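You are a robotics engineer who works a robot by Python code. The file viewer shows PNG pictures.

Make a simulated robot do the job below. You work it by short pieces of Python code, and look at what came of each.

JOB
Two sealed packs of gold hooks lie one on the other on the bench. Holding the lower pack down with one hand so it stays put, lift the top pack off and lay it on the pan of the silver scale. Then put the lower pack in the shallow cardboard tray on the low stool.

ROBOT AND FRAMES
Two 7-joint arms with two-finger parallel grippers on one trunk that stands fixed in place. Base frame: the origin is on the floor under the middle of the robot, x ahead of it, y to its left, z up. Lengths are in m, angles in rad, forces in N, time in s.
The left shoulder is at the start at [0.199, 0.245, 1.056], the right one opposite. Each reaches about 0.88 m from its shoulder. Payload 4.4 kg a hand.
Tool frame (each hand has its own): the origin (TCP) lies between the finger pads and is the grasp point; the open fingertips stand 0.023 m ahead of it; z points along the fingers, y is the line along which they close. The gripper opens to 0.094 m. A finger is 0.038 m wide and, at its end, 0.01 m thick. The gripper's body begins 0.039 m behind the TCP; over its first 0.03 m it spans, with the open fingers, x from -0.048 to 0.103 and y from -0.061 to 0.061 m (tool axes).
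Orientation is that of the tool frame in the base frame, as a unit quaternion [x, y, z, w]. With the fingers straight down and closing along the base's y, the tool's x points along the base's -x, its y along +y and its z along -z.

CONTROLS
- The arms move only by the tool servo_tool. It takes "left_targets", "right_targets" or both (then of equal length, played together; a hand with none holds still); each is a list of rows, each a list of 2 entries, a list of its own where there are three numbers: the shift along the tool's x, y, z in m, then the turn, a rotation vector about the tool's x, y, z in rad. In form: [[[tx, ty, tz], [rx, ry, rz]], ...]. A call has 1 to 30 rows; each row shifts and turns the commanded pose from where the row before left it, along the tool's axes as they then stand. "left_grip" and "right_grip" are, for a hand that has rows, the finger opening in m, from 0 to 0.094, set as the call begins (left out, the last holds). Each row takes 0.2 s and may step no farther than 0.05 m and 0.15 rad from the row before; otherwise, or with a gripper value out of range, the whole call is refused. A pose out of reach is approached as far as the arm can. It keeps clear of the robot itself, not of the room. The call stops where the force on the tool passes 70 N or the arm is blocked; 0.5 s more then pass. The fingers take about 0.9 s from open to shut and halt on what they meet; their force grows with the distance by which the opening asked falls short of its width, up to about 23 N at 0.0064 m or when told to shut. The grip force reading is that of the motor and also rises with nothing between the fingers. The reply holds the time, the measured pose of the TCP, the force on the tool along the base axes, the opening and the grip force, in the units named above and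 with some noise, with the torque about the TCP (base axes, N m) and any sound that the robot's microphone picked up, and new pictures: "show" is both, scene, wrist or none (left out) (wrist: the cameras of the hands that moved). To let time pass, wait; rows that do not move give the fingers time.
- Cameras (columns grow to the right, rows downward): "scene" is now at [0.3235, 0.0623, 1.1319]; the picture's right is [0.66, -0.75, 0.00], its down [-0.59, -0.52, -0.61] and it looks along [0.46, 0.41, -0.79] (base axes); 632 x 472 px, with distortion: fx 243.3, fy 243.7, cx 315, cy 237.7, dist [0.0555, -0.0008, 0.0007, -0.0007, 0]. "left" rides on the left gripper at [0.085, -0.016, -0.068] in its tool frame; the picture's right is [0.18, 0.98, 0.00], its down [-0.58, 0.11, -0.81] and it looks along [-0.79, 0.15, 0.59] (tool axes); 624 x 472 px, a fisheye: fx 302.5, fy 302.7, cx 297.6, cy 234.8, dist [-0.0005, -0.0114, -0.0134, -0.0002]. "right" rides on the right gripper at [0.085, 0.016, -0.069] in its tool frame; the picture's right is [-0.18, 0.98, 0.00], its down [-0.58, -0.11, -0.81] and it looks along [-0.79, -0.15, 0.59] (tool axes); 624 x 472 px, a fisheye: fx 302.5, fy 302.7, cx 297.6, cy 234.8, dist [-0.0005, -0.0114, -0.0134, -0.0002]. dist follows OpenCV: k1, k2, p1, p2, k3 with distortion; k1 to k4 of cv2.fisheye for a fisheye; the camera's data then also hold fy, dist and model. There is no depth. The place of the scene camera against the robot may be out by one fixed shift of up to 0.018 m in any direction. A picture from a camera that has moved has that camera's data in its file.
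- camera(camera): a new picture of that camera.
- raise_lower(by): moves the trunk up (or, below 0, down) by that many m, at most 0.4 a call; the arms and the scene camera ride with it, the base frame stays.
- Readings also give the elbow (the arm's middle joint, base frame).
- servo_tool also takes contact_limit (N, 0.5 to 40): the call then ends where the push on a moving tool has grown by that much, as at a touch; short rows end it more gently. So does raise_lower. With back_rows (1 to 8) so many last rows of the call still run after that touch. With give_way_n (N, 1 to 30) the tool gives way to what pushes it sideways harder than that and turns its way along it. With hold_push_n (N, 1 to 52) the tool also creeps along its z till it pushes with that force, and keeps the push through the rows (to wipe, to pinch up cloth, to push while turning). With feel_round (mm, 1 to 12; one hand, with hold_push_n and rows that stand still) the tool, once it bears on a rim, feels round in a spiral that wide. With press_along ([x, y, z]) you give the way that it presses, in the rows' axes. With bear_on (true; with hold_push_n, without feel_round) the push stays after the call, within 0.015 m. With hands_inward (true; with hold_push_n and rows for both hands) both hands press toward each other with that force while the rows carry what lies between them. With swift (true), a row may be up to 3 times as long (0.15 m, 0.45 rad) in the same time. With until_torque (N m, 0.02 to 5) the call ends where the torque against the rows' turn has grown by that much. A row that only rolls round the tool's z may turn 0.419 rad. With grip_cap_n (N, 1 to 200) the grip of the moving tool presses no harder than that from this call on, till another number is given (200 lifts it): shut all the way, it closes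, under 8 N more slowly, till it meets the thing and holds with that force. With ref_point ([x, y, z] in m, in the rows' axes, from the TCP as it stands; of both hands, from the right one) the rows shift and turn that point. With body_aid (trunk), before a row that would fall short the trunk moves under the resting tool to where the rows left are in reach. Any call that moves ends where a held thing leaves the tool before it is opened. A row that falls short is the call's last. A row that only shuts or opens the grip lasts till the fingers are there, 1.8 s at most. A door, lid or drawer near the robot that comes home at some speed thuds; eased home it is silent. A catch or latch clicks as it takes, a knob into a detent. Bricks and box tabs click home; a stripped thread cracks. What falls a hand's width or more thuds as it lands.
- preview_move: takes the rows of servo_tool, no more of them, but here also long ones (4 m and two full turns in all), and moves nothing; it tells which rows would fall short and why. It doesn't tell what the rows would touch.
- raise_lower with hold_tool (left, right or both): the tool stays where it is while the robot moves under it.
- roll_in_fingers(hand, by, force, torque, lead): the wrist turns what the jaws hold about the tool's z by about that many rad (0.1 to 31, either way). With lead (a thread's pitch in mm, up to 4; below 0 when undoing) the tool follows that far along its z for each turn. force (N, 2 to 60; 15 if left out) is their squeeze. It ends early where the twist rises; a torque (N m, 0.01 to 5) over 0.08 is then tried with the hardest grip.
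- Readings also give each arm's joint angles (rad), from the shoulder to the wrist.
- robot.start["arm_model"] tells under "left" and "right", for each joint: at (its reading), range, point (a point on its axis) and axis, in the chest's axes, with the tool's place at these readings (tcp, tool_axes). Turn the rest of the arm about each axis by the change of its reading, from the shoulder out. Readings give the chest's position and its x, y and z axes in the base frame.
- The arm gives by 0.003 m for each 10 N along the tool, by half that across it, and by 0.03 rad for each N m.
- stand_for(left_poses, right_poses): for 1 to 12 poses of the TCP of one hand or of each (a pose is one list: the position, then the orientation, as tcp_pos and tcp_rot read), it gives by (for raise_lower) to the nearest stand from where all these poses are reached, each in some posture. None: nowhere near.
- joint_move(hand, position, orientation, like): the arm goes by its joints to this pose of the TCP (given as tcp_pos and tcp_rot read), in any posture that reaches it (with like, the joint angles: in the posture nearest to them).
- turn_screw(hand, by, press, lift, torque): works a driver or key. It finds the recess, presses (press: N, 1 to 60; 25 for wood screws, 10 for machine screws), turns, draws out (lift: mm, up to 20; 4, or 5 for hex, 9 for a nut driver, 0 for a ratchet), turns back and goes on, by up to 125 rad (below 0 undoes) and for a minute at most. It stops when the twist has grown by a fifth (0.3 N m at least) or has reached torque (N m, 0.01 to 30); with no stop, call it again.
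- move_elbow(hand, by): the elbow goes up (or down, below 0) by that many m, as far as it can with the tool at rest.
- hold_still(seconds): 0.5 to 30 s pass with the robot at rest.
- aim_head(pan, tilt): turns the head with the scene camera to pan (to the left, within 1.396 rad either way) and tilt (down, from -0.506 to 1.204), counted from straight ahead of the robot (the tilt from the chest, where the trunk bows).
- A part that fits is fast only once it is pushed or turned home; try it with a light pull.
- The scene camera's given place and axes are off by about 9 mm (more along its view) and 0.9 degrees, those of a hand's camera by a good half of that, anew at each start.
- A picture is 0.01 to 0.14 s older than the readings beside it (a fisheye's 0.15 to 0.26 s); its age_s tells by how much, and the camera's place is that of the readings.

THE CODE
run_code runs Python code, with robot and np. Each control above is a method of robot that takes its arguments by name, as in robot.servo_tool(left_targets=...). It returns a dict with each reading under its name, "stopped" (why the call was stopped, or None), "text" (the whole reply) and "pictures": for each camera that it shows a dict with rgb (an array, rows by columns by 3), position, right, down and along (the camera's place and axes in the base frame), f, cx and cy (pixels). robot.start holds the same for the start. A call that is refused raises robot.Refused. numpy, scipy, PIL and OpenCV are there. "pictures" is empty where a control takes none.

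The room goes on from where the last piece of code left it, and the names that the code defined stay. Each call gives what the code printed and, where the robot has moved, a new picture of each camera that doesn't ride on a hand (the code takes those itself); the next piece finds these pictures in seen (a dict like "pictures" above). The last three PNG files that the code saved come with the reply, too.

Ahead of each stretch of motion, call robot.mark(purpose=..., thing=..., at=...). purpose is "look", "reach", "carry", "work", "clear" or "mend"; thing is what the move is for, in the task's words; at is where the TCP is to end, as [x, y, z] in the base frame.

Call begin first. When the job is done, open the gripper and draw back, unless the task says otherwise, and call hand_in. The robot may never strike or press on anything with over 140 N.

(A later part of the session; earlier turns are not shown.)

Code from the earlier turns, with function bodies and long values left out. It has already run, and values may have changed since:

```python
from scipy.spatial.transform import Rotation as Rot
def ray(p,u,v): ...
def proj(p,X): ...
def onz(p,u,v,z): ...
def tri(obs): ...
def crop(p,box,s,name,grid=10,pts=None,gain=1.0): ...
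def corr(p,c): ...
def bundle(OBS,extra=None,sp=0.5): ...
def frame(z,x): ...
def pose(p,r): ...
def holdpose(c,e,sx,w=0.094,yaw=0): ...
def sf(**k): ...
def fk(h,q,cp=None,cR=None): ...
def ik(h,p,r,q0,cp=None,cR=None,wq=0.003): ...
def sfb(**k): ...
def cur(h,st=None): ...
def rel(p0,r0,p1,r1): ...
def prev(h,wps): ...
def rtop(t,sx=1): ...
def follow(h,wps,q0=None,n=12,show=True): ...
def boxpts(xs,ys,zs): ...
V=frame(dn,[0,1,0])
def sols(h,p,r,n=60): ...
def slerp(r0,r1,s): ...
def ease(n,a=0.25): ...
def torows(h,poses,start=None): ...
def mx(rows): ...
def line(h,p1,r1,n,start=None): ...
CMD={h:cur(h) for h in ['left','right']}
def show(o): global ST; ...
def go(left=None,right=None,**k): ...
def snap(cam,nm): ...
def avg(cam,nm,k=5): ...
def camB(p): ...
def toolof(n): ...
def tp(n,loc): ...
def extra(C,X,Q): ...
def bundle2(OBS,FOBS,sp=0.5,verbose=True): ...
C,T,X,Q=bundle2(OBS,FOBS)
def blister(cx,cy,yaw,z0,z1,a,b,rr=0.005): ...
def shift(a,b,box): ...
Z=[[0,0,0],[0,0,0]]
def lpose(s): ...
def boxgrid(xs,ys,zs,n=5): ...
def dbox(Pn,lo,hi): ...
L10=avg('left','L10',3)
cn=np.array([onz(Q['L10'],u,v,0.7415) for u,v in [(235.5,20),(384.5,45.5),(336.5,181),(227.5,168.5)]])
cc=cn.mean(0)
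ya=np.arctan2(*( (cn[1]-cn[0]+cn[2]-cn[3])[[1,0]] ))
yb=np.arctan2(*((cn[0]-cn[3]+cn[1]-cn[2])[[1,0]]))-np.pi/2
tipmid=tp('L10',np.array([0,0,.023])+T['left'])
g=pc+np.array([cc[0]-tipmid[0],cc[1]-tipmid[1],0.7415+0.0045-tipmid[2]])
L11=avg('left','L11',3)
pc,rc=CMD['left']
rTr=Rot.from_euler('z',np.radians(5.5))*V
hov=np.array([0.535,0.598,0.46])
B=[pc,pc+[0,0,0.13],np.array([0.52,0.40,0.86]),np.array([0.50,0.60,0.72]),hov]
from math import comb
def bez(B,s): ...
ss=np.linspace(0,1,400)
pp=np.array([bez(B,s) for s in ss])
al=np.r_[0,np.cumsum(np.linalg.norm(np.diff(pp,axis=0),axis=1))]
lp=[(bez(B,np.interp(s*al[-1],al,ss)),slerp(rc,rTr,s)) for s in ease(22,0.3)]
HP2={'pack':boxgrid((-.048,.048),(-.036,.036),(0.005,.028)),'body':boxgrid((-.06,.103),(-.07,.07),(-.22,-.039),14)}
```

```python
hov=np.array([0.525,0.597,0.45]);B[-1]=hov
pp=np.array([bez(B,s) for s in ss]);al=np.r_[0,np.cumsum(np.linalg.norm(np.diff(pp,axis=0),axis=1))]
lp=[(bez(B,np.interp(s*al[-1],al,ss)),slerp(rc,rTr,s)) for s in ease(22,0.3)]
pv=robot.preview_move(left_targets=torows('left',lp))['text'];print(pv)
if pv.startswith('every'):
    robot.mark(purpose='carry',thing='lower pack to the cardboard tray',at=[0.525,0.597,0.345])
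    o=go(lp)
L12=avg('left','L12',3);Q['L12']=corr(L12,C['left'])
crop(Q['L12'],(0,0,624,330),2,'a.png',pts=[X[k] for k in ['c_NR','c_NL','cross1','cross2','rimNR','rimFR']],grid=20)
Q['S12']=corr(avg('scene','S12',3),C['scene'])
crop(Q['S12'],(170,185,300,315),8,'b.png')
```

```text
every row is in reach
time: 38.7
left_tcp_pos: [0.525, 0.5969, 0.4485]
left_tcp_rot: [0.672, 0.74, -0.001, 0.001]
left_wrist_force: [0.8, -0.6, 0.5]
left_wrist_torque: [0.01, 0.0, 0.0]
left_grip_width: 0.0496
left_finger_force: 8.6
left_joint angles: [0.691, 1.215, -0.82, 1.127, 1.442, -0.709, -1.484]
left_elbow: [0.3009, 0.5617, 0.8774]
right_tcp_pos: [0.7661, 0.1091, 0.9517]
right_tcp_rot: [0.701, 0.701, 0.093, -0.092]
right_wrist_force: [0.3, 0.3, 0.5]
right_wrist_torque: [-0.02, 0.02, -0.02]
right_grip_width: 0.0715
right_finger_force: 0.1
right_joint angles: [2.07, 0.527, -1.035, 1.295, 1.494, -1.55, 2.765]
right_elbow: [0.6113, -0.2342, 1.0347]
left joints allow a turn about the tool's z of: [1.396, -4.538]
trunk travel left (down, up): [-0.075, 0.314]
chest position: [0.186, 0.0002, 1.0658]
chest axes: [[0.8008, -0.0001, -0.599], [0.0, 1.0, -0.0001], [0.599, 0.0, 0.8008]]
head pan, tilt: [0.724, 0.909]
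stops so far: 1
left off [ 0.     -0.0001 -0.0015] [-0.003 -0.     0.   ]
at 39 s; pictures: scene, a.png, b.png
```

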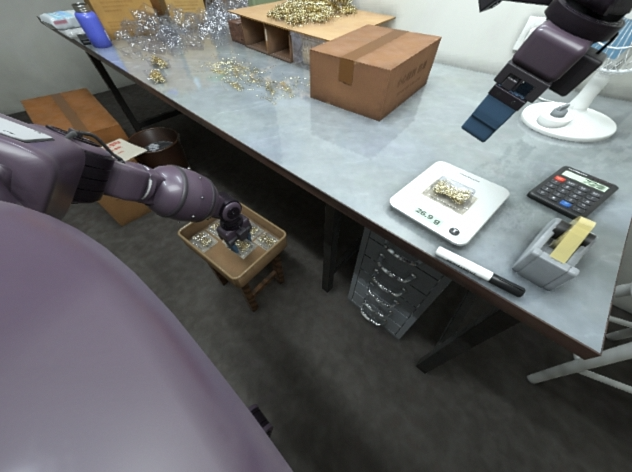

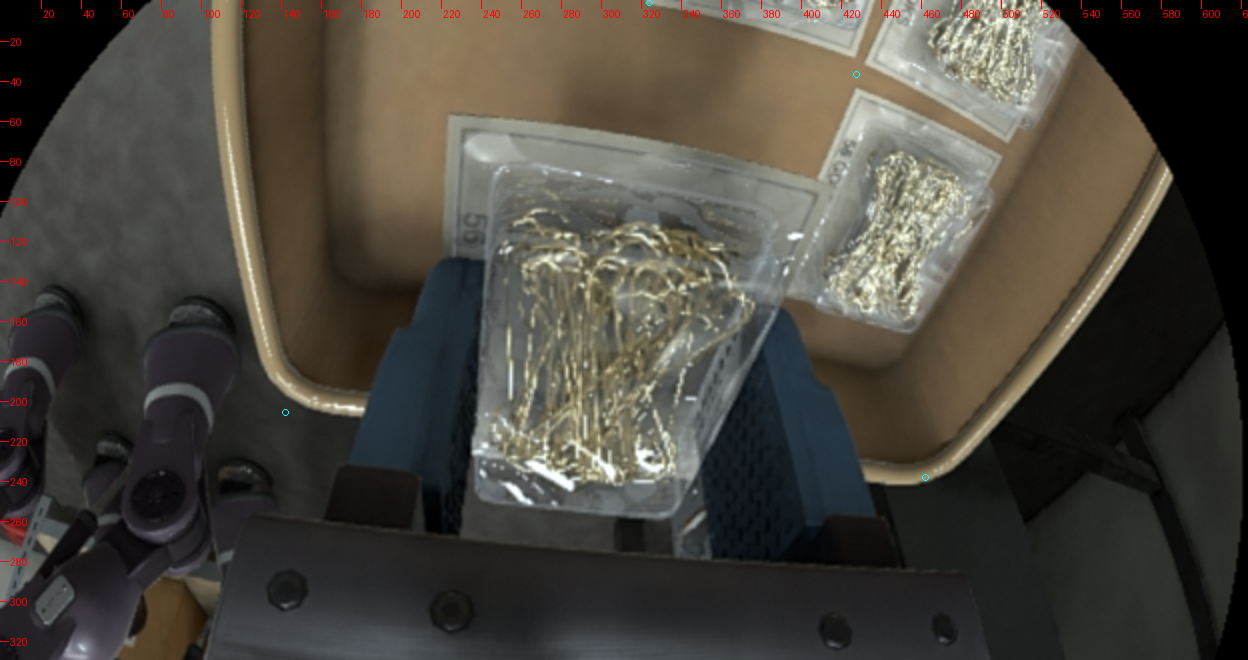

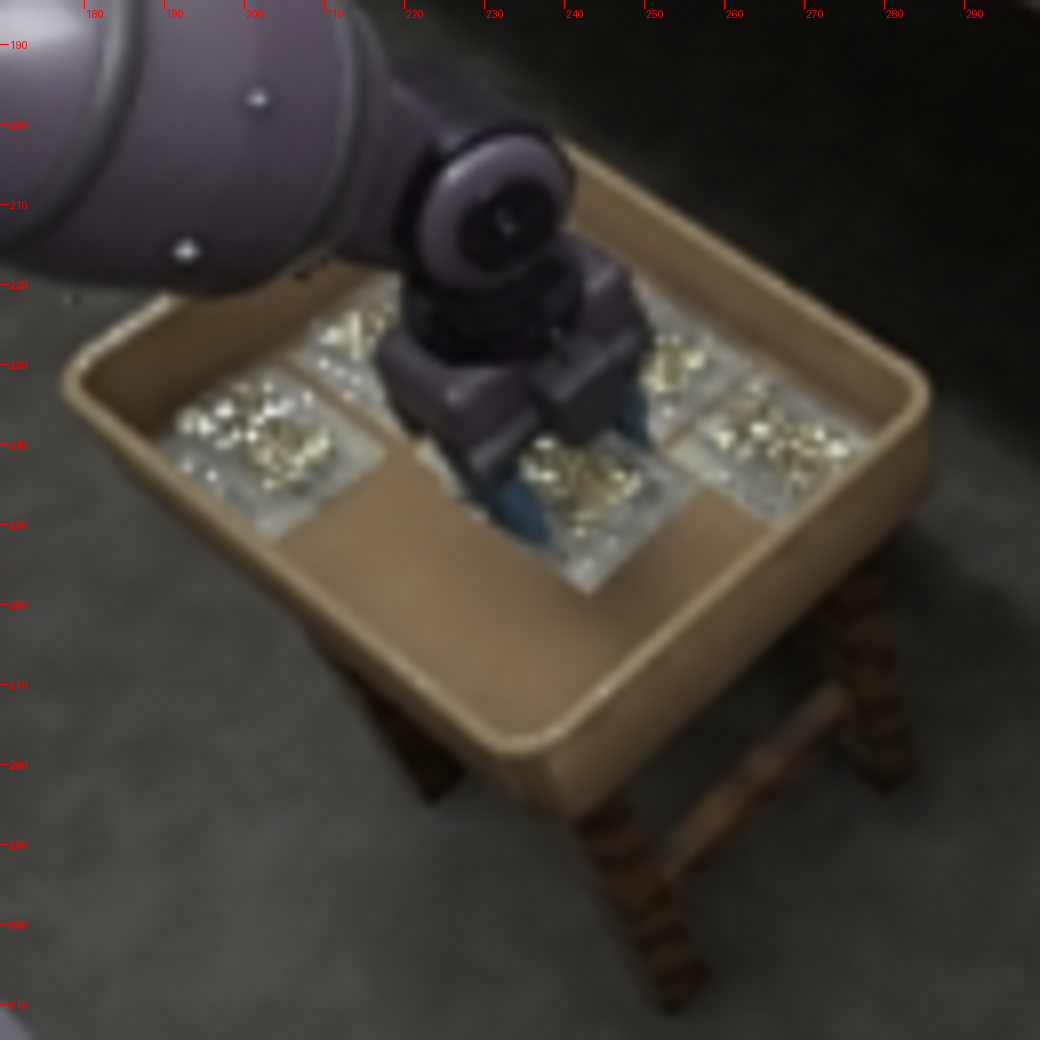

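```python
p=Q['L12']
for z in [0.312,0.319,0.326]:
    a,b,c_,d=[onz(p,u,v,z) for u,v in [(427.5,43.5),(499.5,77),(393,147),(427,28)]]
    print(z,'farR pack NL',a.round(4),'w',np.linalg.norm(a-b).round(4),'len',np.linalg.norm(a-c_).round(4),'centre pack FR',d.round(4),'its right edge',onz(p,330,1,z).round(4))
print('cross1',tri([(p,429.5,37),(Q['L0'],359.3,69.3),(Q['S0'],251.7,240.3),(Q['R0'],530.5,43)]))
print('farR NL',tri([(p,427.5,43.5),(Q['L0'],357.5,69.5),(Q['S0'],252.5,241)]))
z=0.319
print('floor edge',[onz(p,u,v,z).round(3) for u,v in [(163,30),(165,110),(185,144),(208,147),(410,179),(445,183)]])
for z in [0.375,0.385,0.395]: print('rim',z,[onz(p,u,v,z).round(3) for u,v in [(112,20),(128,150),(178,205),(440,236),(540,152)]])
print('rim tri NR',tri([(p,146,197),(Q['L0'],324,7.5),(Q['S0'],234,277)]),'FR',tri([(p,462,233),(Q['L0'],310,100),(Q['S0'],284.5,232.5)]))
tm=tp('L12',np.array([0,0,.023])+T['left']);print('tipmid',tm)
zc=tm[2]-(tp('L11',np.array([0,0,.023])+T['left'])[2]-0.7415);print('card z',zc,onz(p,224,57,zc).round(4),onz(p,416.5,91.5,zc).round(4))
crop(p,(380,0,560,200),5,'a.png',grid=10)
```

```text
0.312 farR pack NL [0.605  0.6515 0.312 ] w 0.0726 len 0.0998 centre pack FR [0.5989 0.6626 0.312 ] its right edge [0.5299 0.654  0.312 ]
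0.319 farR pack NL [0.6015 0.6525 0.319 ] w 0.0702 len 0.0965 centre pack FR [0.5957 0.6632 0.319 ] its right edge [0.5289 0.6549 0.319 ]
0.326 farR pack NL [0.598  0.6535 0.326 ] w 0.0677 len 0.0932 centre pack FR [0.5924 0.6638 0.326 ] its right edge [0.528  0.6558 0.326 ]
cross1 (array([0.59909551, 0.65768689, 0.31996063]), [array([-1.2, -0.3]), array([ 0.1, -0.1]), array([0.1, 0.1]), array([0.2, 0.4])])
farR NL (array([0.5999587 , 0.65271187, 0.32104243]), [array([-0.6, -0.2]), array([ 0.1, -0.3]), array([ 0.2, -0.3])])
floor edge [array([0.426, 0.613, 0.319]), array([0.43 , 0.545, 0.319]), array([0.449, 0.513, 0.319]), array([0.469, 0.514, 0.319]), array([0.656, 0.53 , 0.319]), array([0.694, 0.538, 0.319])]
rim 0.375 [array([0.416, 0.638, 0.375]), array([0.422, 0.547, 0.375]), array([0.458, 0.499, 0.375]), array([0.68 , 0.521, 0.375]), array([0.7  , 0.638, 0.375])]
rim 0.385 [array([0.422, 0.641, 0.385]), array([0.428, 0.557, 0.385]), array([0.461, 0.511, 0.385]), array([0.667, 0.532, 0.385]), array([0.686, 0.641, 0.385])]
rim 0.395 [array([0.427, 0.644, 0.395]), array([0.433, 0.566, 0.395]), array([0.464, 0.524, 0.395]), array([0.655, 0.543, 0.395]), array([0.673, 0.644, 0.395])]
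rim tri NR (array([0.43931493, 0.52285614, 0.39284738]), [array([-0.8,  0.6]), array([ 0.8, -0.8]), array([ 0.9, -0.3])]) FR (array([0.68524005, 0.54328225, 0.38728992]), [array([1.5, 1.2]), array([ 0.4, -0.4]), array([0.2, 0.3])])
tipmid [0.52719837 0.59698364 0.42480982]
card z 0.4216640316820904 [0.4869 0.6402 0.4217] [0.5561 0.648  0.4217]
at 39 s; pictures: a.png
```

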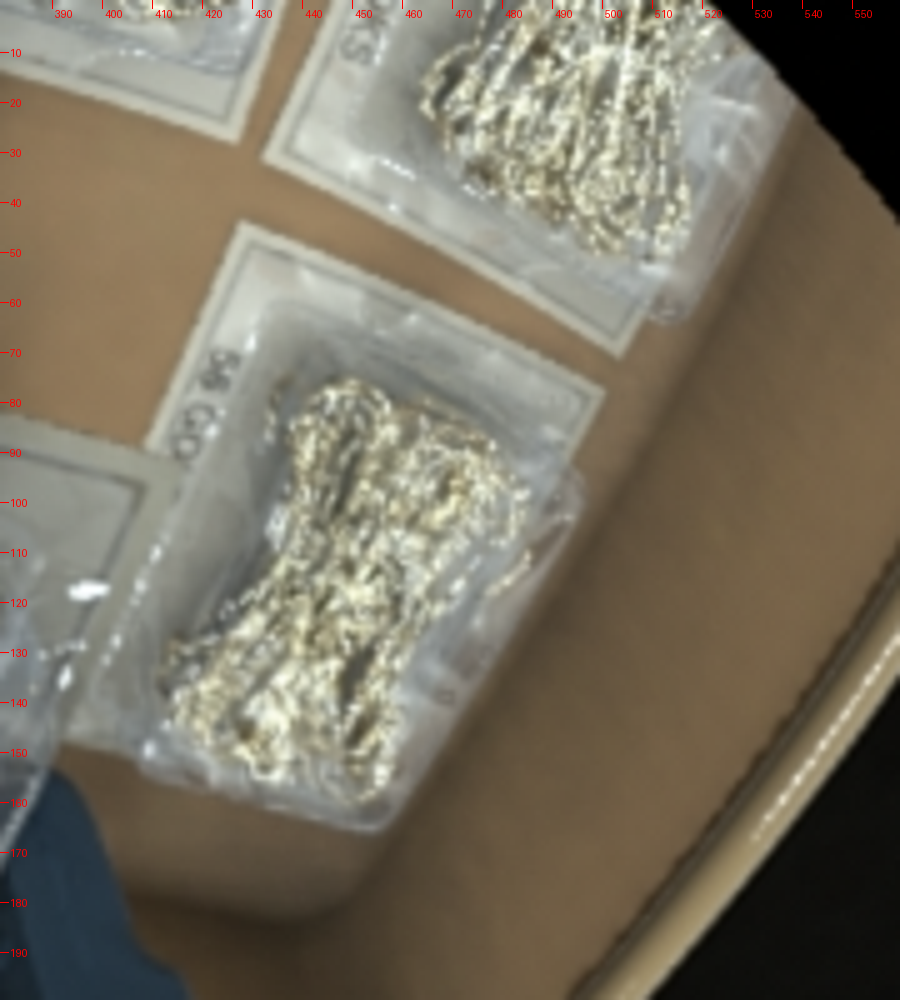

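```python
pc,rc=CMD['left']
ab=pc+[0,-0.001,-0.091]
dl=[(ab+[0,0,-0.002*(i+1)],rc) for i in range(11)]
lp=line('left',ab,rc,7)
pv=robot.preview_move(left_targets=torows('left',lp+dl))['text'];print(pv)
if pv.startswith('every'):
    robot.mark(purpose='carry',thing='lower pack into the cardboard tray',at=(pc+[0,-0.001,-0.103]).tolist())
    o=go(lp)
    if not o['stopped']:
        o=go(dl,contact_limit=2.0)
L13=avg('left','L13',3);Q['L13']=corr(L13,C['left'])
tm=tp('L13',np.array([0,0,.023])+T['left']);print('tipmid',tm)
crop(Q['L13'],(0,0,624,400),2,'a.png',pts=[X[k] for k in ['c_NR','c_NL','cross1','cross2']],grid=20)
Q['S13']=corr(avg('scene','S13',3),C['scene'])
crop(Q['S13'],(170,170,300,315),7,'b.png')
```

```text
every row is in reach
time: 40.6
left_tcp_pos: [0.5252, 0.5959, 0.3594]
left_tcp_rot: [0.672, 0.74, -0.001, 0.0]
left_wrist_force: [0.1, 0.4, -0.4]
left_wrist_torque: [-0.04, -0.02, -0.01]
left_grip_width: 0.0497
left_finger_force: 8.8
left_joint angles: [0.812, 0.906, -0.778, 0.607, 1.525, -0.684, -1.847]
left_elbow: [0.3358, 0.4881, 0.7925]
right_tcp_pos: [0.766, 0.1091, 0.9519]
right_tcp_rot: [0.701, 0.701, 0.093, -0.092]
right_wrist_force: [0.0, -0.5, 0.7]
right_wrist_torque: [-0.02, 0.01, -0.01]
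right_grip_width: 0.0715
right_finger_force: 0.1
right_joint angles: [2.07, 0.527, -1.035, 1.295, 1.494, -1.55, 2.765]
right_elbow: [0.6113, -0.2342, 1.0347]
left joints allow a turn about the tool's z of: [1.047, -4.887]
trunk travel left (down, up): [-0.075, 0.314]
chest position: [0.1859, 0.0001, 1.0659]
chest axes: [[0.8009, 0.0, -0.5988], [0.0, 1.0, 0.0], [0.5988, 0.0, 0.8009]]
head pan, tilt: [0.724, 0.909]
stops so far: 1
left off [ 0.0002 -0.0001  0.0004] [-0.001  0.001  0.   ]
time: 42.1
left_tcp_pos: [0.5247, 0.5971, 0.3521]
left_tcp_rot: [0.672, 0.74, -0.002, 0.0]
left_wrist_force: [-0.3, -0.4, 0.0]
left_wrist_torque: [0.06, 0.02, 0.0]
left_grip_width: 0.0497
left_finger_force: 8.5
left_joint angles: [0.833, 0.873, -0.764, 0.538, 1.538, -0.686, -1.901]
left_elbow: [0.3398, 0.4795, 0.7847]
right_tcp_pos: [0.7659, 0.1092, 0.9516]
right_tcp_rot: [0.701, 0.701, 0.093, -0.092]
right_wrist_force: [0.3, 0.8, 0.9]
right_wrist_torque: [0.01, 0.0, 0.01]
right_grip_width: 0.0715
right_finger_force: 0.1
right_joint angles: [2.07, 0.527, -1.035, 1.295, 1.494, -1.55, 2.765]
right_elbow: [0.6095, -0.2345, 1.0351]
left joints allow a turn about the tool's z of: [1.047, -4.887]
trunk travel left (down, up): [-0.075, 0.314]
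chest position: [0.1859, 0.0001, 1.0658]
chest axes: [[0.8007, 0.0, -0.599], [0.0, 1.0, 0.0], [0.599, 0.0, 0.8007]]
head pan, tilt: [0.724, 0.909]
stops so far: 1
stopped in row 5 (left hand): the force on the tool changed by as much as was asked; the commanded pose now lies on the row's line, as far along as the tool got
left off [-0.0003  0.0011  0.0151] [-0.003  0.003  0.   ]
tipmid [0.52761522 0.59597808 0.32931838]
at 42 s; pictures: scene, a.png, b.png
```

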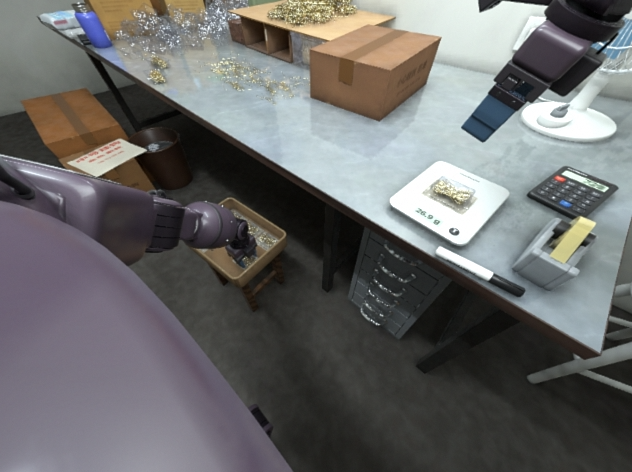

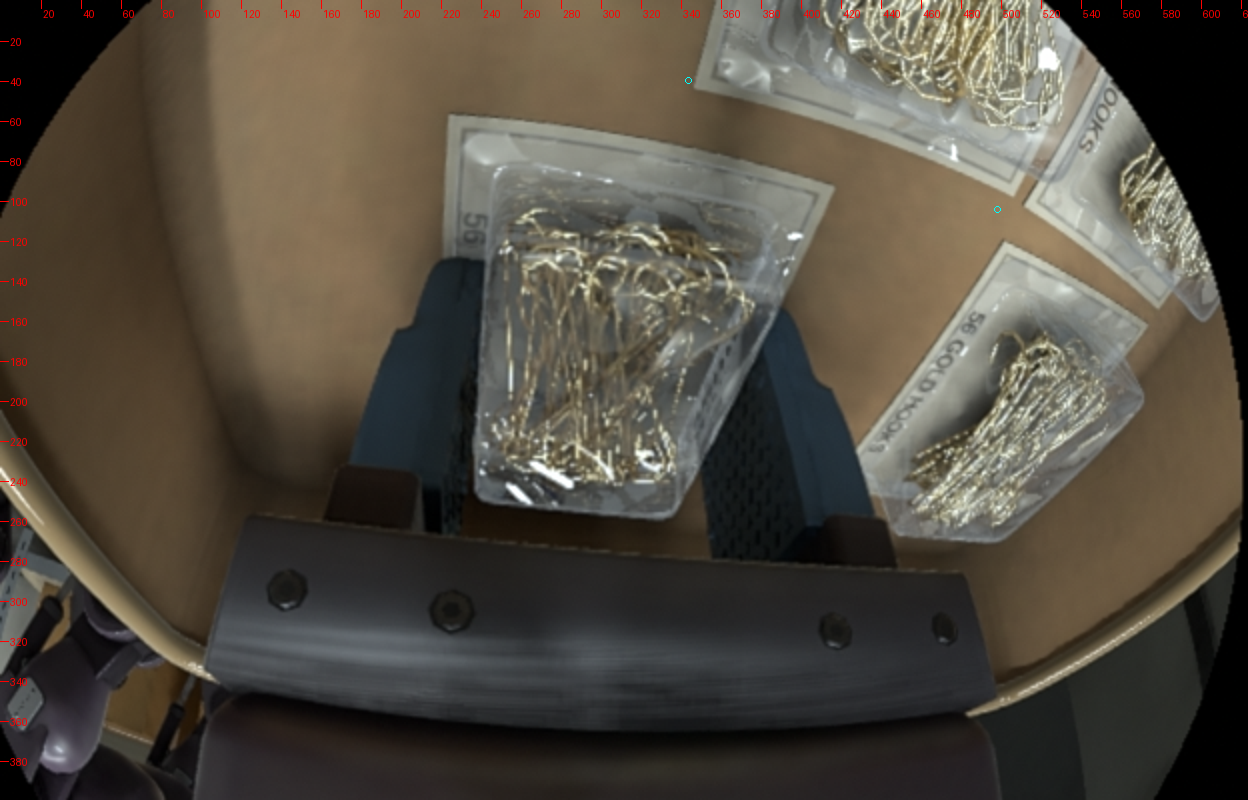

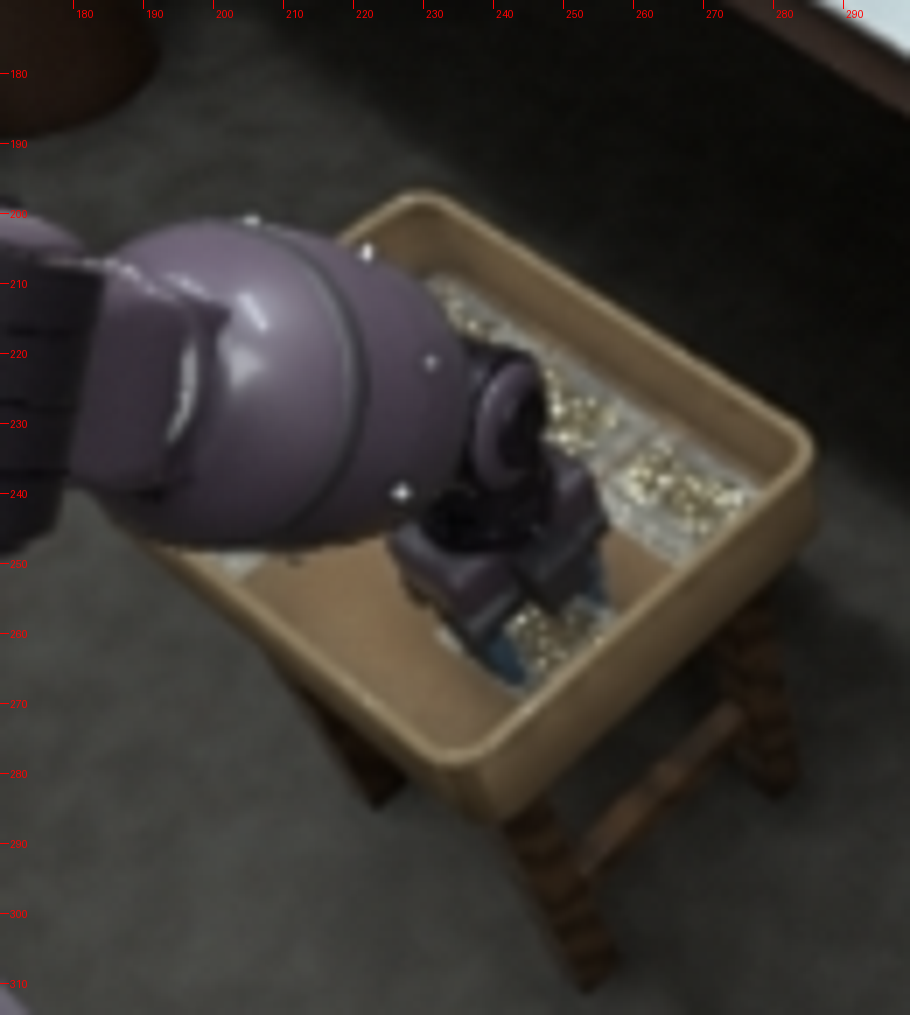

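```python
p=Q['L13']
zc=tm[2]-(tp('L11',np.array([0,0,.023])+T['left'])[2]-0.7415)
print('held card z',zc,'width',np.linalg.norm(onz(p,224,57,zc)-onz(p,416.5,91.5,zc)))
for z in [0.319,0.322,0.326,0.329]:
    print(z,np.linalg.norm(onz(p,346.5,43.5,z)-onz(p,506.5,97,z)).round(4),np.linalg.norm(onz(p,501,119,z)-onz(p,573,162.5,z)).round(4))
for a,b in [((427.5,43.5),(501,119)),((499.5,77),(573,162.5)),((427,28),(506.5,97)),((432,31),(512,102)),((503.5,71),(579,153.5))]:
    print(tri([(Q['L12'],*a),(p,*b)]))
crop(p,(330,20,600,190),4,'a.png')
```

```text
held card z 0.32617259719645186 width 0.06972022864190851
0.319 0.0749 0.0754
0.322 0.0728 0.0733
0.326 0.07 0.0704
0.329 0.0679 0.0683
(array([0.59672098, 0.65416275, 0.32874162]), [array([ 0.3, -0.3]), array([-0.4,  0.4])])
(array([0.66110448, 0.66056709, 0.33111986]), [array([-0.1,  0.2]), array([ 0.2, -0.2])])
(array([0.5903664 , 0.66449704, 0.33044857]), [array([ 0.2, -0.3]), array([-0.4,  0.4])])
(array([0.59442076, 0.66416465, 0.33049755]), [array([ 0.2, -0.2]), array([-0.3,  0.3])])
(array([0.66258022, 0.66707499, 0.32952347]), [array([ 0.1, -0.1]), array([-0.1,  0.2])])
at 42 s; pictures: a.png
```

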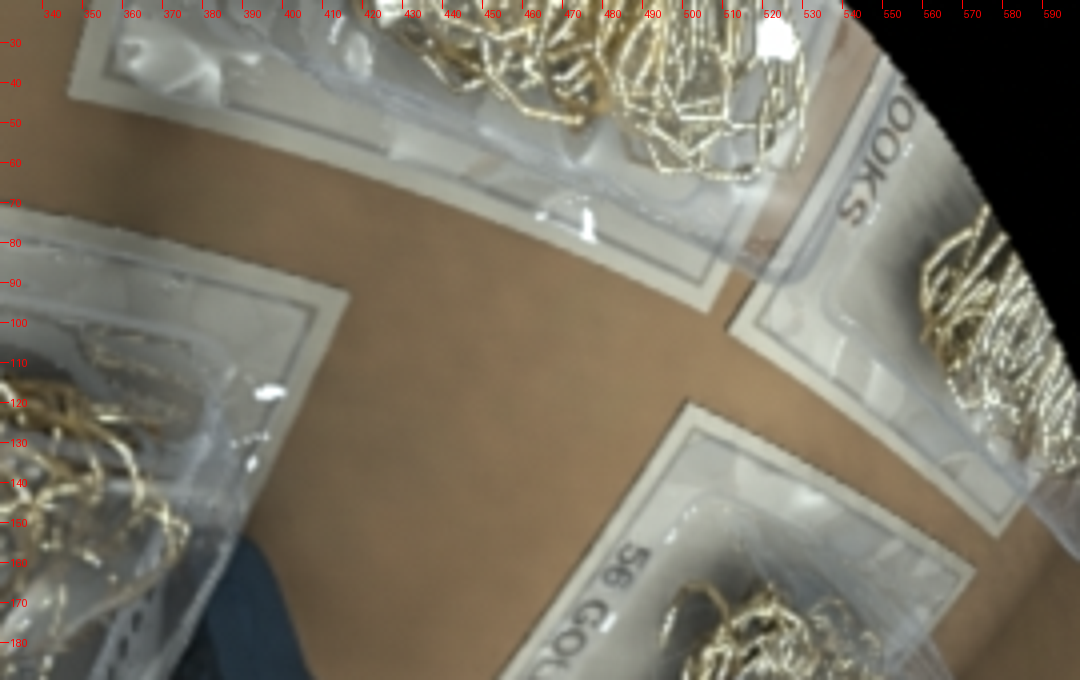

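```python
pc,rc=CMD['left']
end=pc+[-0.025,-0.01,0.19]
c1=pc+[0,0,0.13]
lp=[((1-s)**2*pc+2*s*(1-s)*c1+s*s*end,rc) for s in ease(9,0.4)]
pv=robot.preview_move(left_targets=torows('left',lp))['text'];print(pv,mx(torows('left',lp)))
robot.mark(purpose='clear',thing='lower pack',at=end.tolist())
o=robot.servo_tool(left_targets=[Z],left_grip=0.072);show(o)
if pv.startswith('every'): o=go(lp)
L14=avg('left','L14',3);Q['L14']=corr(L14,C['left'])
crop(Q['L14'],(60,0,560,300),2,'a.png',grid=0)
Q['S14']=corr(avg('scene','S14',3),C['scene'])
crop(Q['S14'],(160,130,620,320),3,'b.png',grid=0)
crop(avg('right','R14',2),(0,0,624,330),2,'c.png',grid=0)
```

```text
every row is in reach (np.float64(0.0331), np.float64(0.0))
time: 43.0
left_tcp_pos: [0.5248, 0.597, 0.3521]
left_tcp_rot: [0.672, 0.74, -0.002, 0.0]
left_wrist_force: [0.2, 0.7, -0.1]
left_mean force: [-0.15, -0.38, 0.38]
left_wrist_torque: [-0.03, 0.0, -0.01]
left_grip_width: 0.0715
left_finger_force: 0.0
left_joint angles: [0.833, 0.871, -0.764, 0.538, 1.538, -0.686, -1.901]
left_elbow: [0.3398, 0.4795, 0.7847]
right_tcp_pos: [0.766, 0.1091, 0.9516]
right_tcp_rot: [0.701, 0.701, 0.093, -0.092]
right_wrist_force: [-0.8, -0.8, -0.2]
right_mean force: [-0.04, 0.02, 0.02]
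right_wrist_torque: [0.0, 0.0, -0.01]
right_grip_width: 0.0715
right_finger_force: 0.1
right_joint angles: [2.07, 0.527, -1.035, 1.295, 1.494, -1.55, 2.765]
right_elbow: [0.6095, -0.2345, 1.0351]
left joints allow a turn about the tool's z of: [1.047, -4.887]
trunk travel left (down, up): [-0.075, 0.314]
chest position: [0.1859, 0.0001, 1.0658]
chest axes: [[0.8007, 0.0, -0.599], [0.0, 1.0, 0.0], [0.599, 0.0, 0.8007]]
head pan, tilt: [0.724, 0.909]
stops so far: 1
time: 45.1
left_tcp_pos: [0.4989, 0.5865, 0.5418]
left_tcp_rot: [0.672, 0.741, -0.002, 0.0]
left_wrist_force: [-0.3, -0.4, -0.3]
left_wrist_torque: [0.01, 0.02, 0.02]
left_grip_width: 0.0715
left_finger_force: 0.0
left_joint angles: [0.531, 1.487, -0.747, 1.527, 1.407, -0.7, -1.243]
left_elbow: [0.2808, 0.605, 0.9717]
right_tcp_pos: [0.766, 0.1092, 0.9514]
right_tcp_rot: [0.701, 0.701, 0.093, -0.092]
right_wrist_force: [0.4, 0.2, 0.4]
right_wrist_torque: [0.02, -0.03, -0.02]
right_grip_width: 0.0715
right_finger_force: 0.1
right_joint angles: [2.07, 0.527, -1.035, 1.295, 1.494, -1.55, 2.765]
right_elbow: [0.6095, -0.2345, 1.0351]
left joints allow a turn about the tool's z of: [1.745, -4.363]
trunk travel left (down, up): [-0.075, 0.314]
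chest position: [0.1859, 0.0001, 1.0659]
chest axes: [[0.8009, 0.0, -0.5988], [0.0, 1.0, 0.0], [0.5988, 0.0, 0.8009]]
head pan, tilt: [0.724, 0.909]
stops so far: 1
left off [-0.0008 -0.0006 -0.0003] [0.    0.    0.001]
at 45 s; pictures: scene, a.png, b.png, c.png
```

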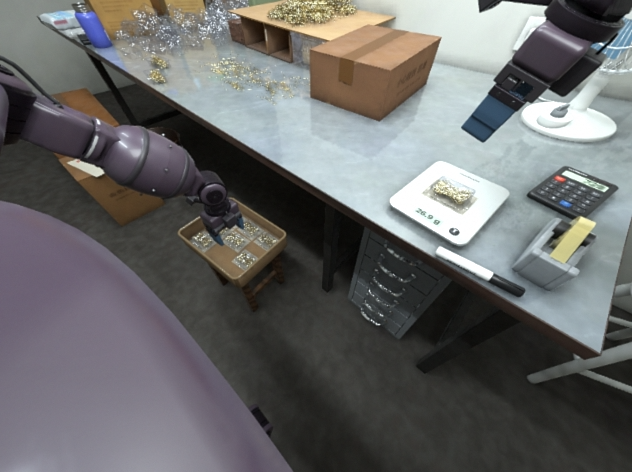

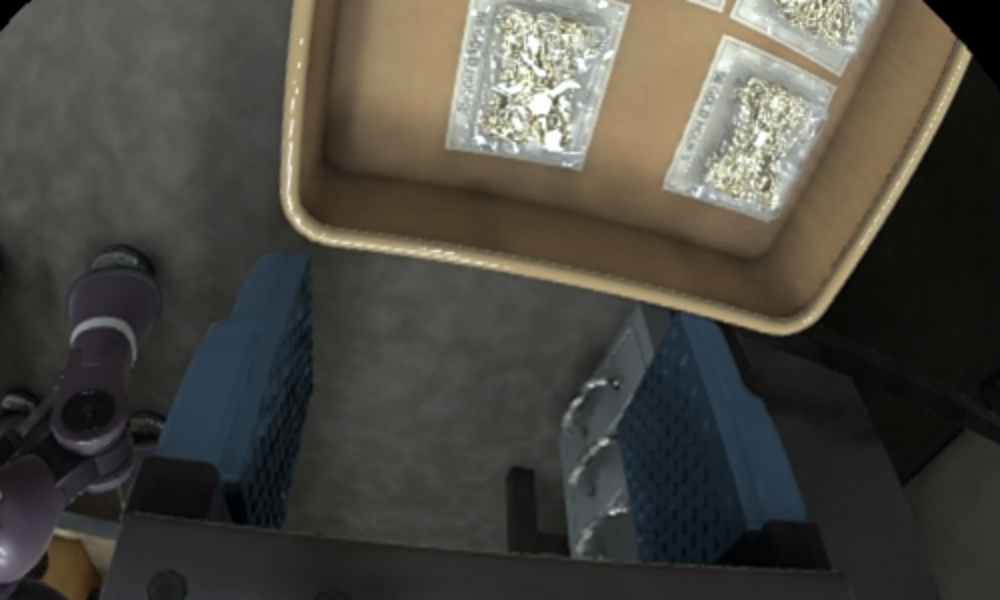

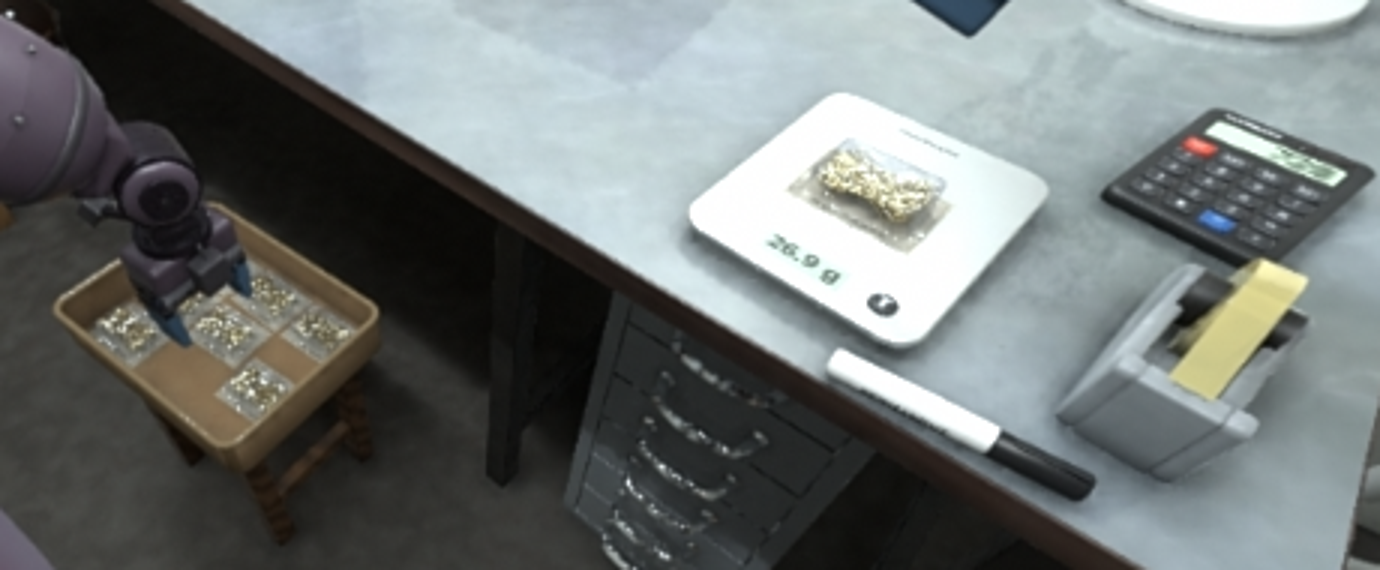

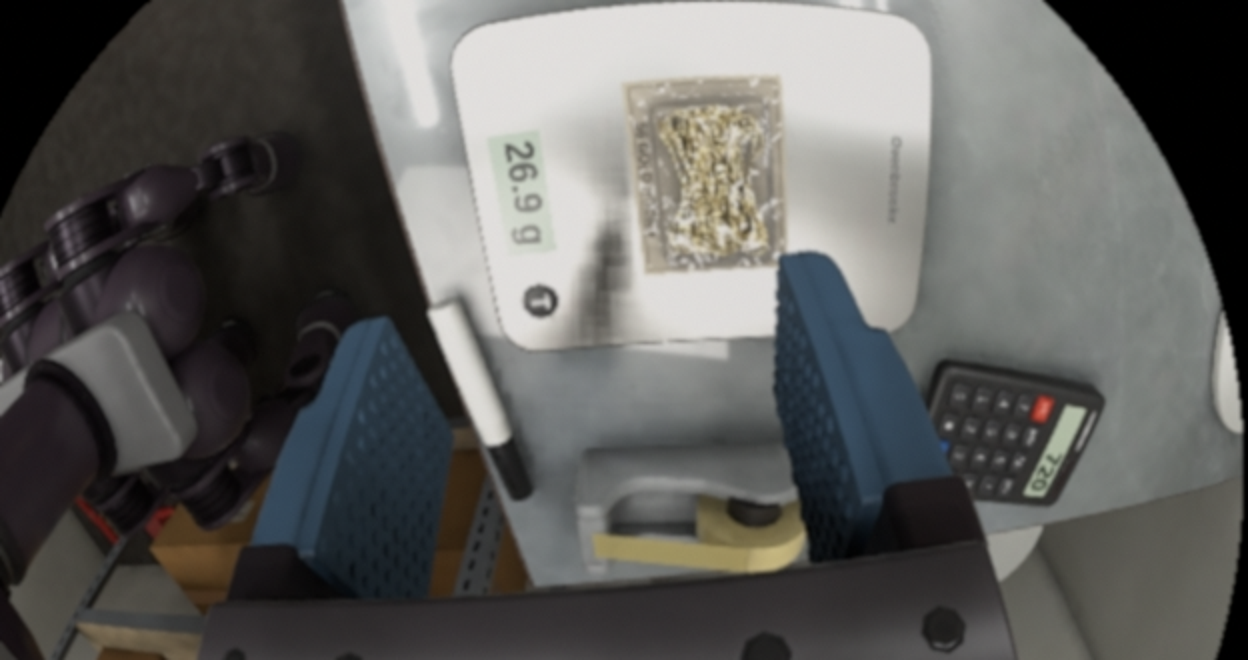

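Request:
hand_in()

```text
Handed in.
```

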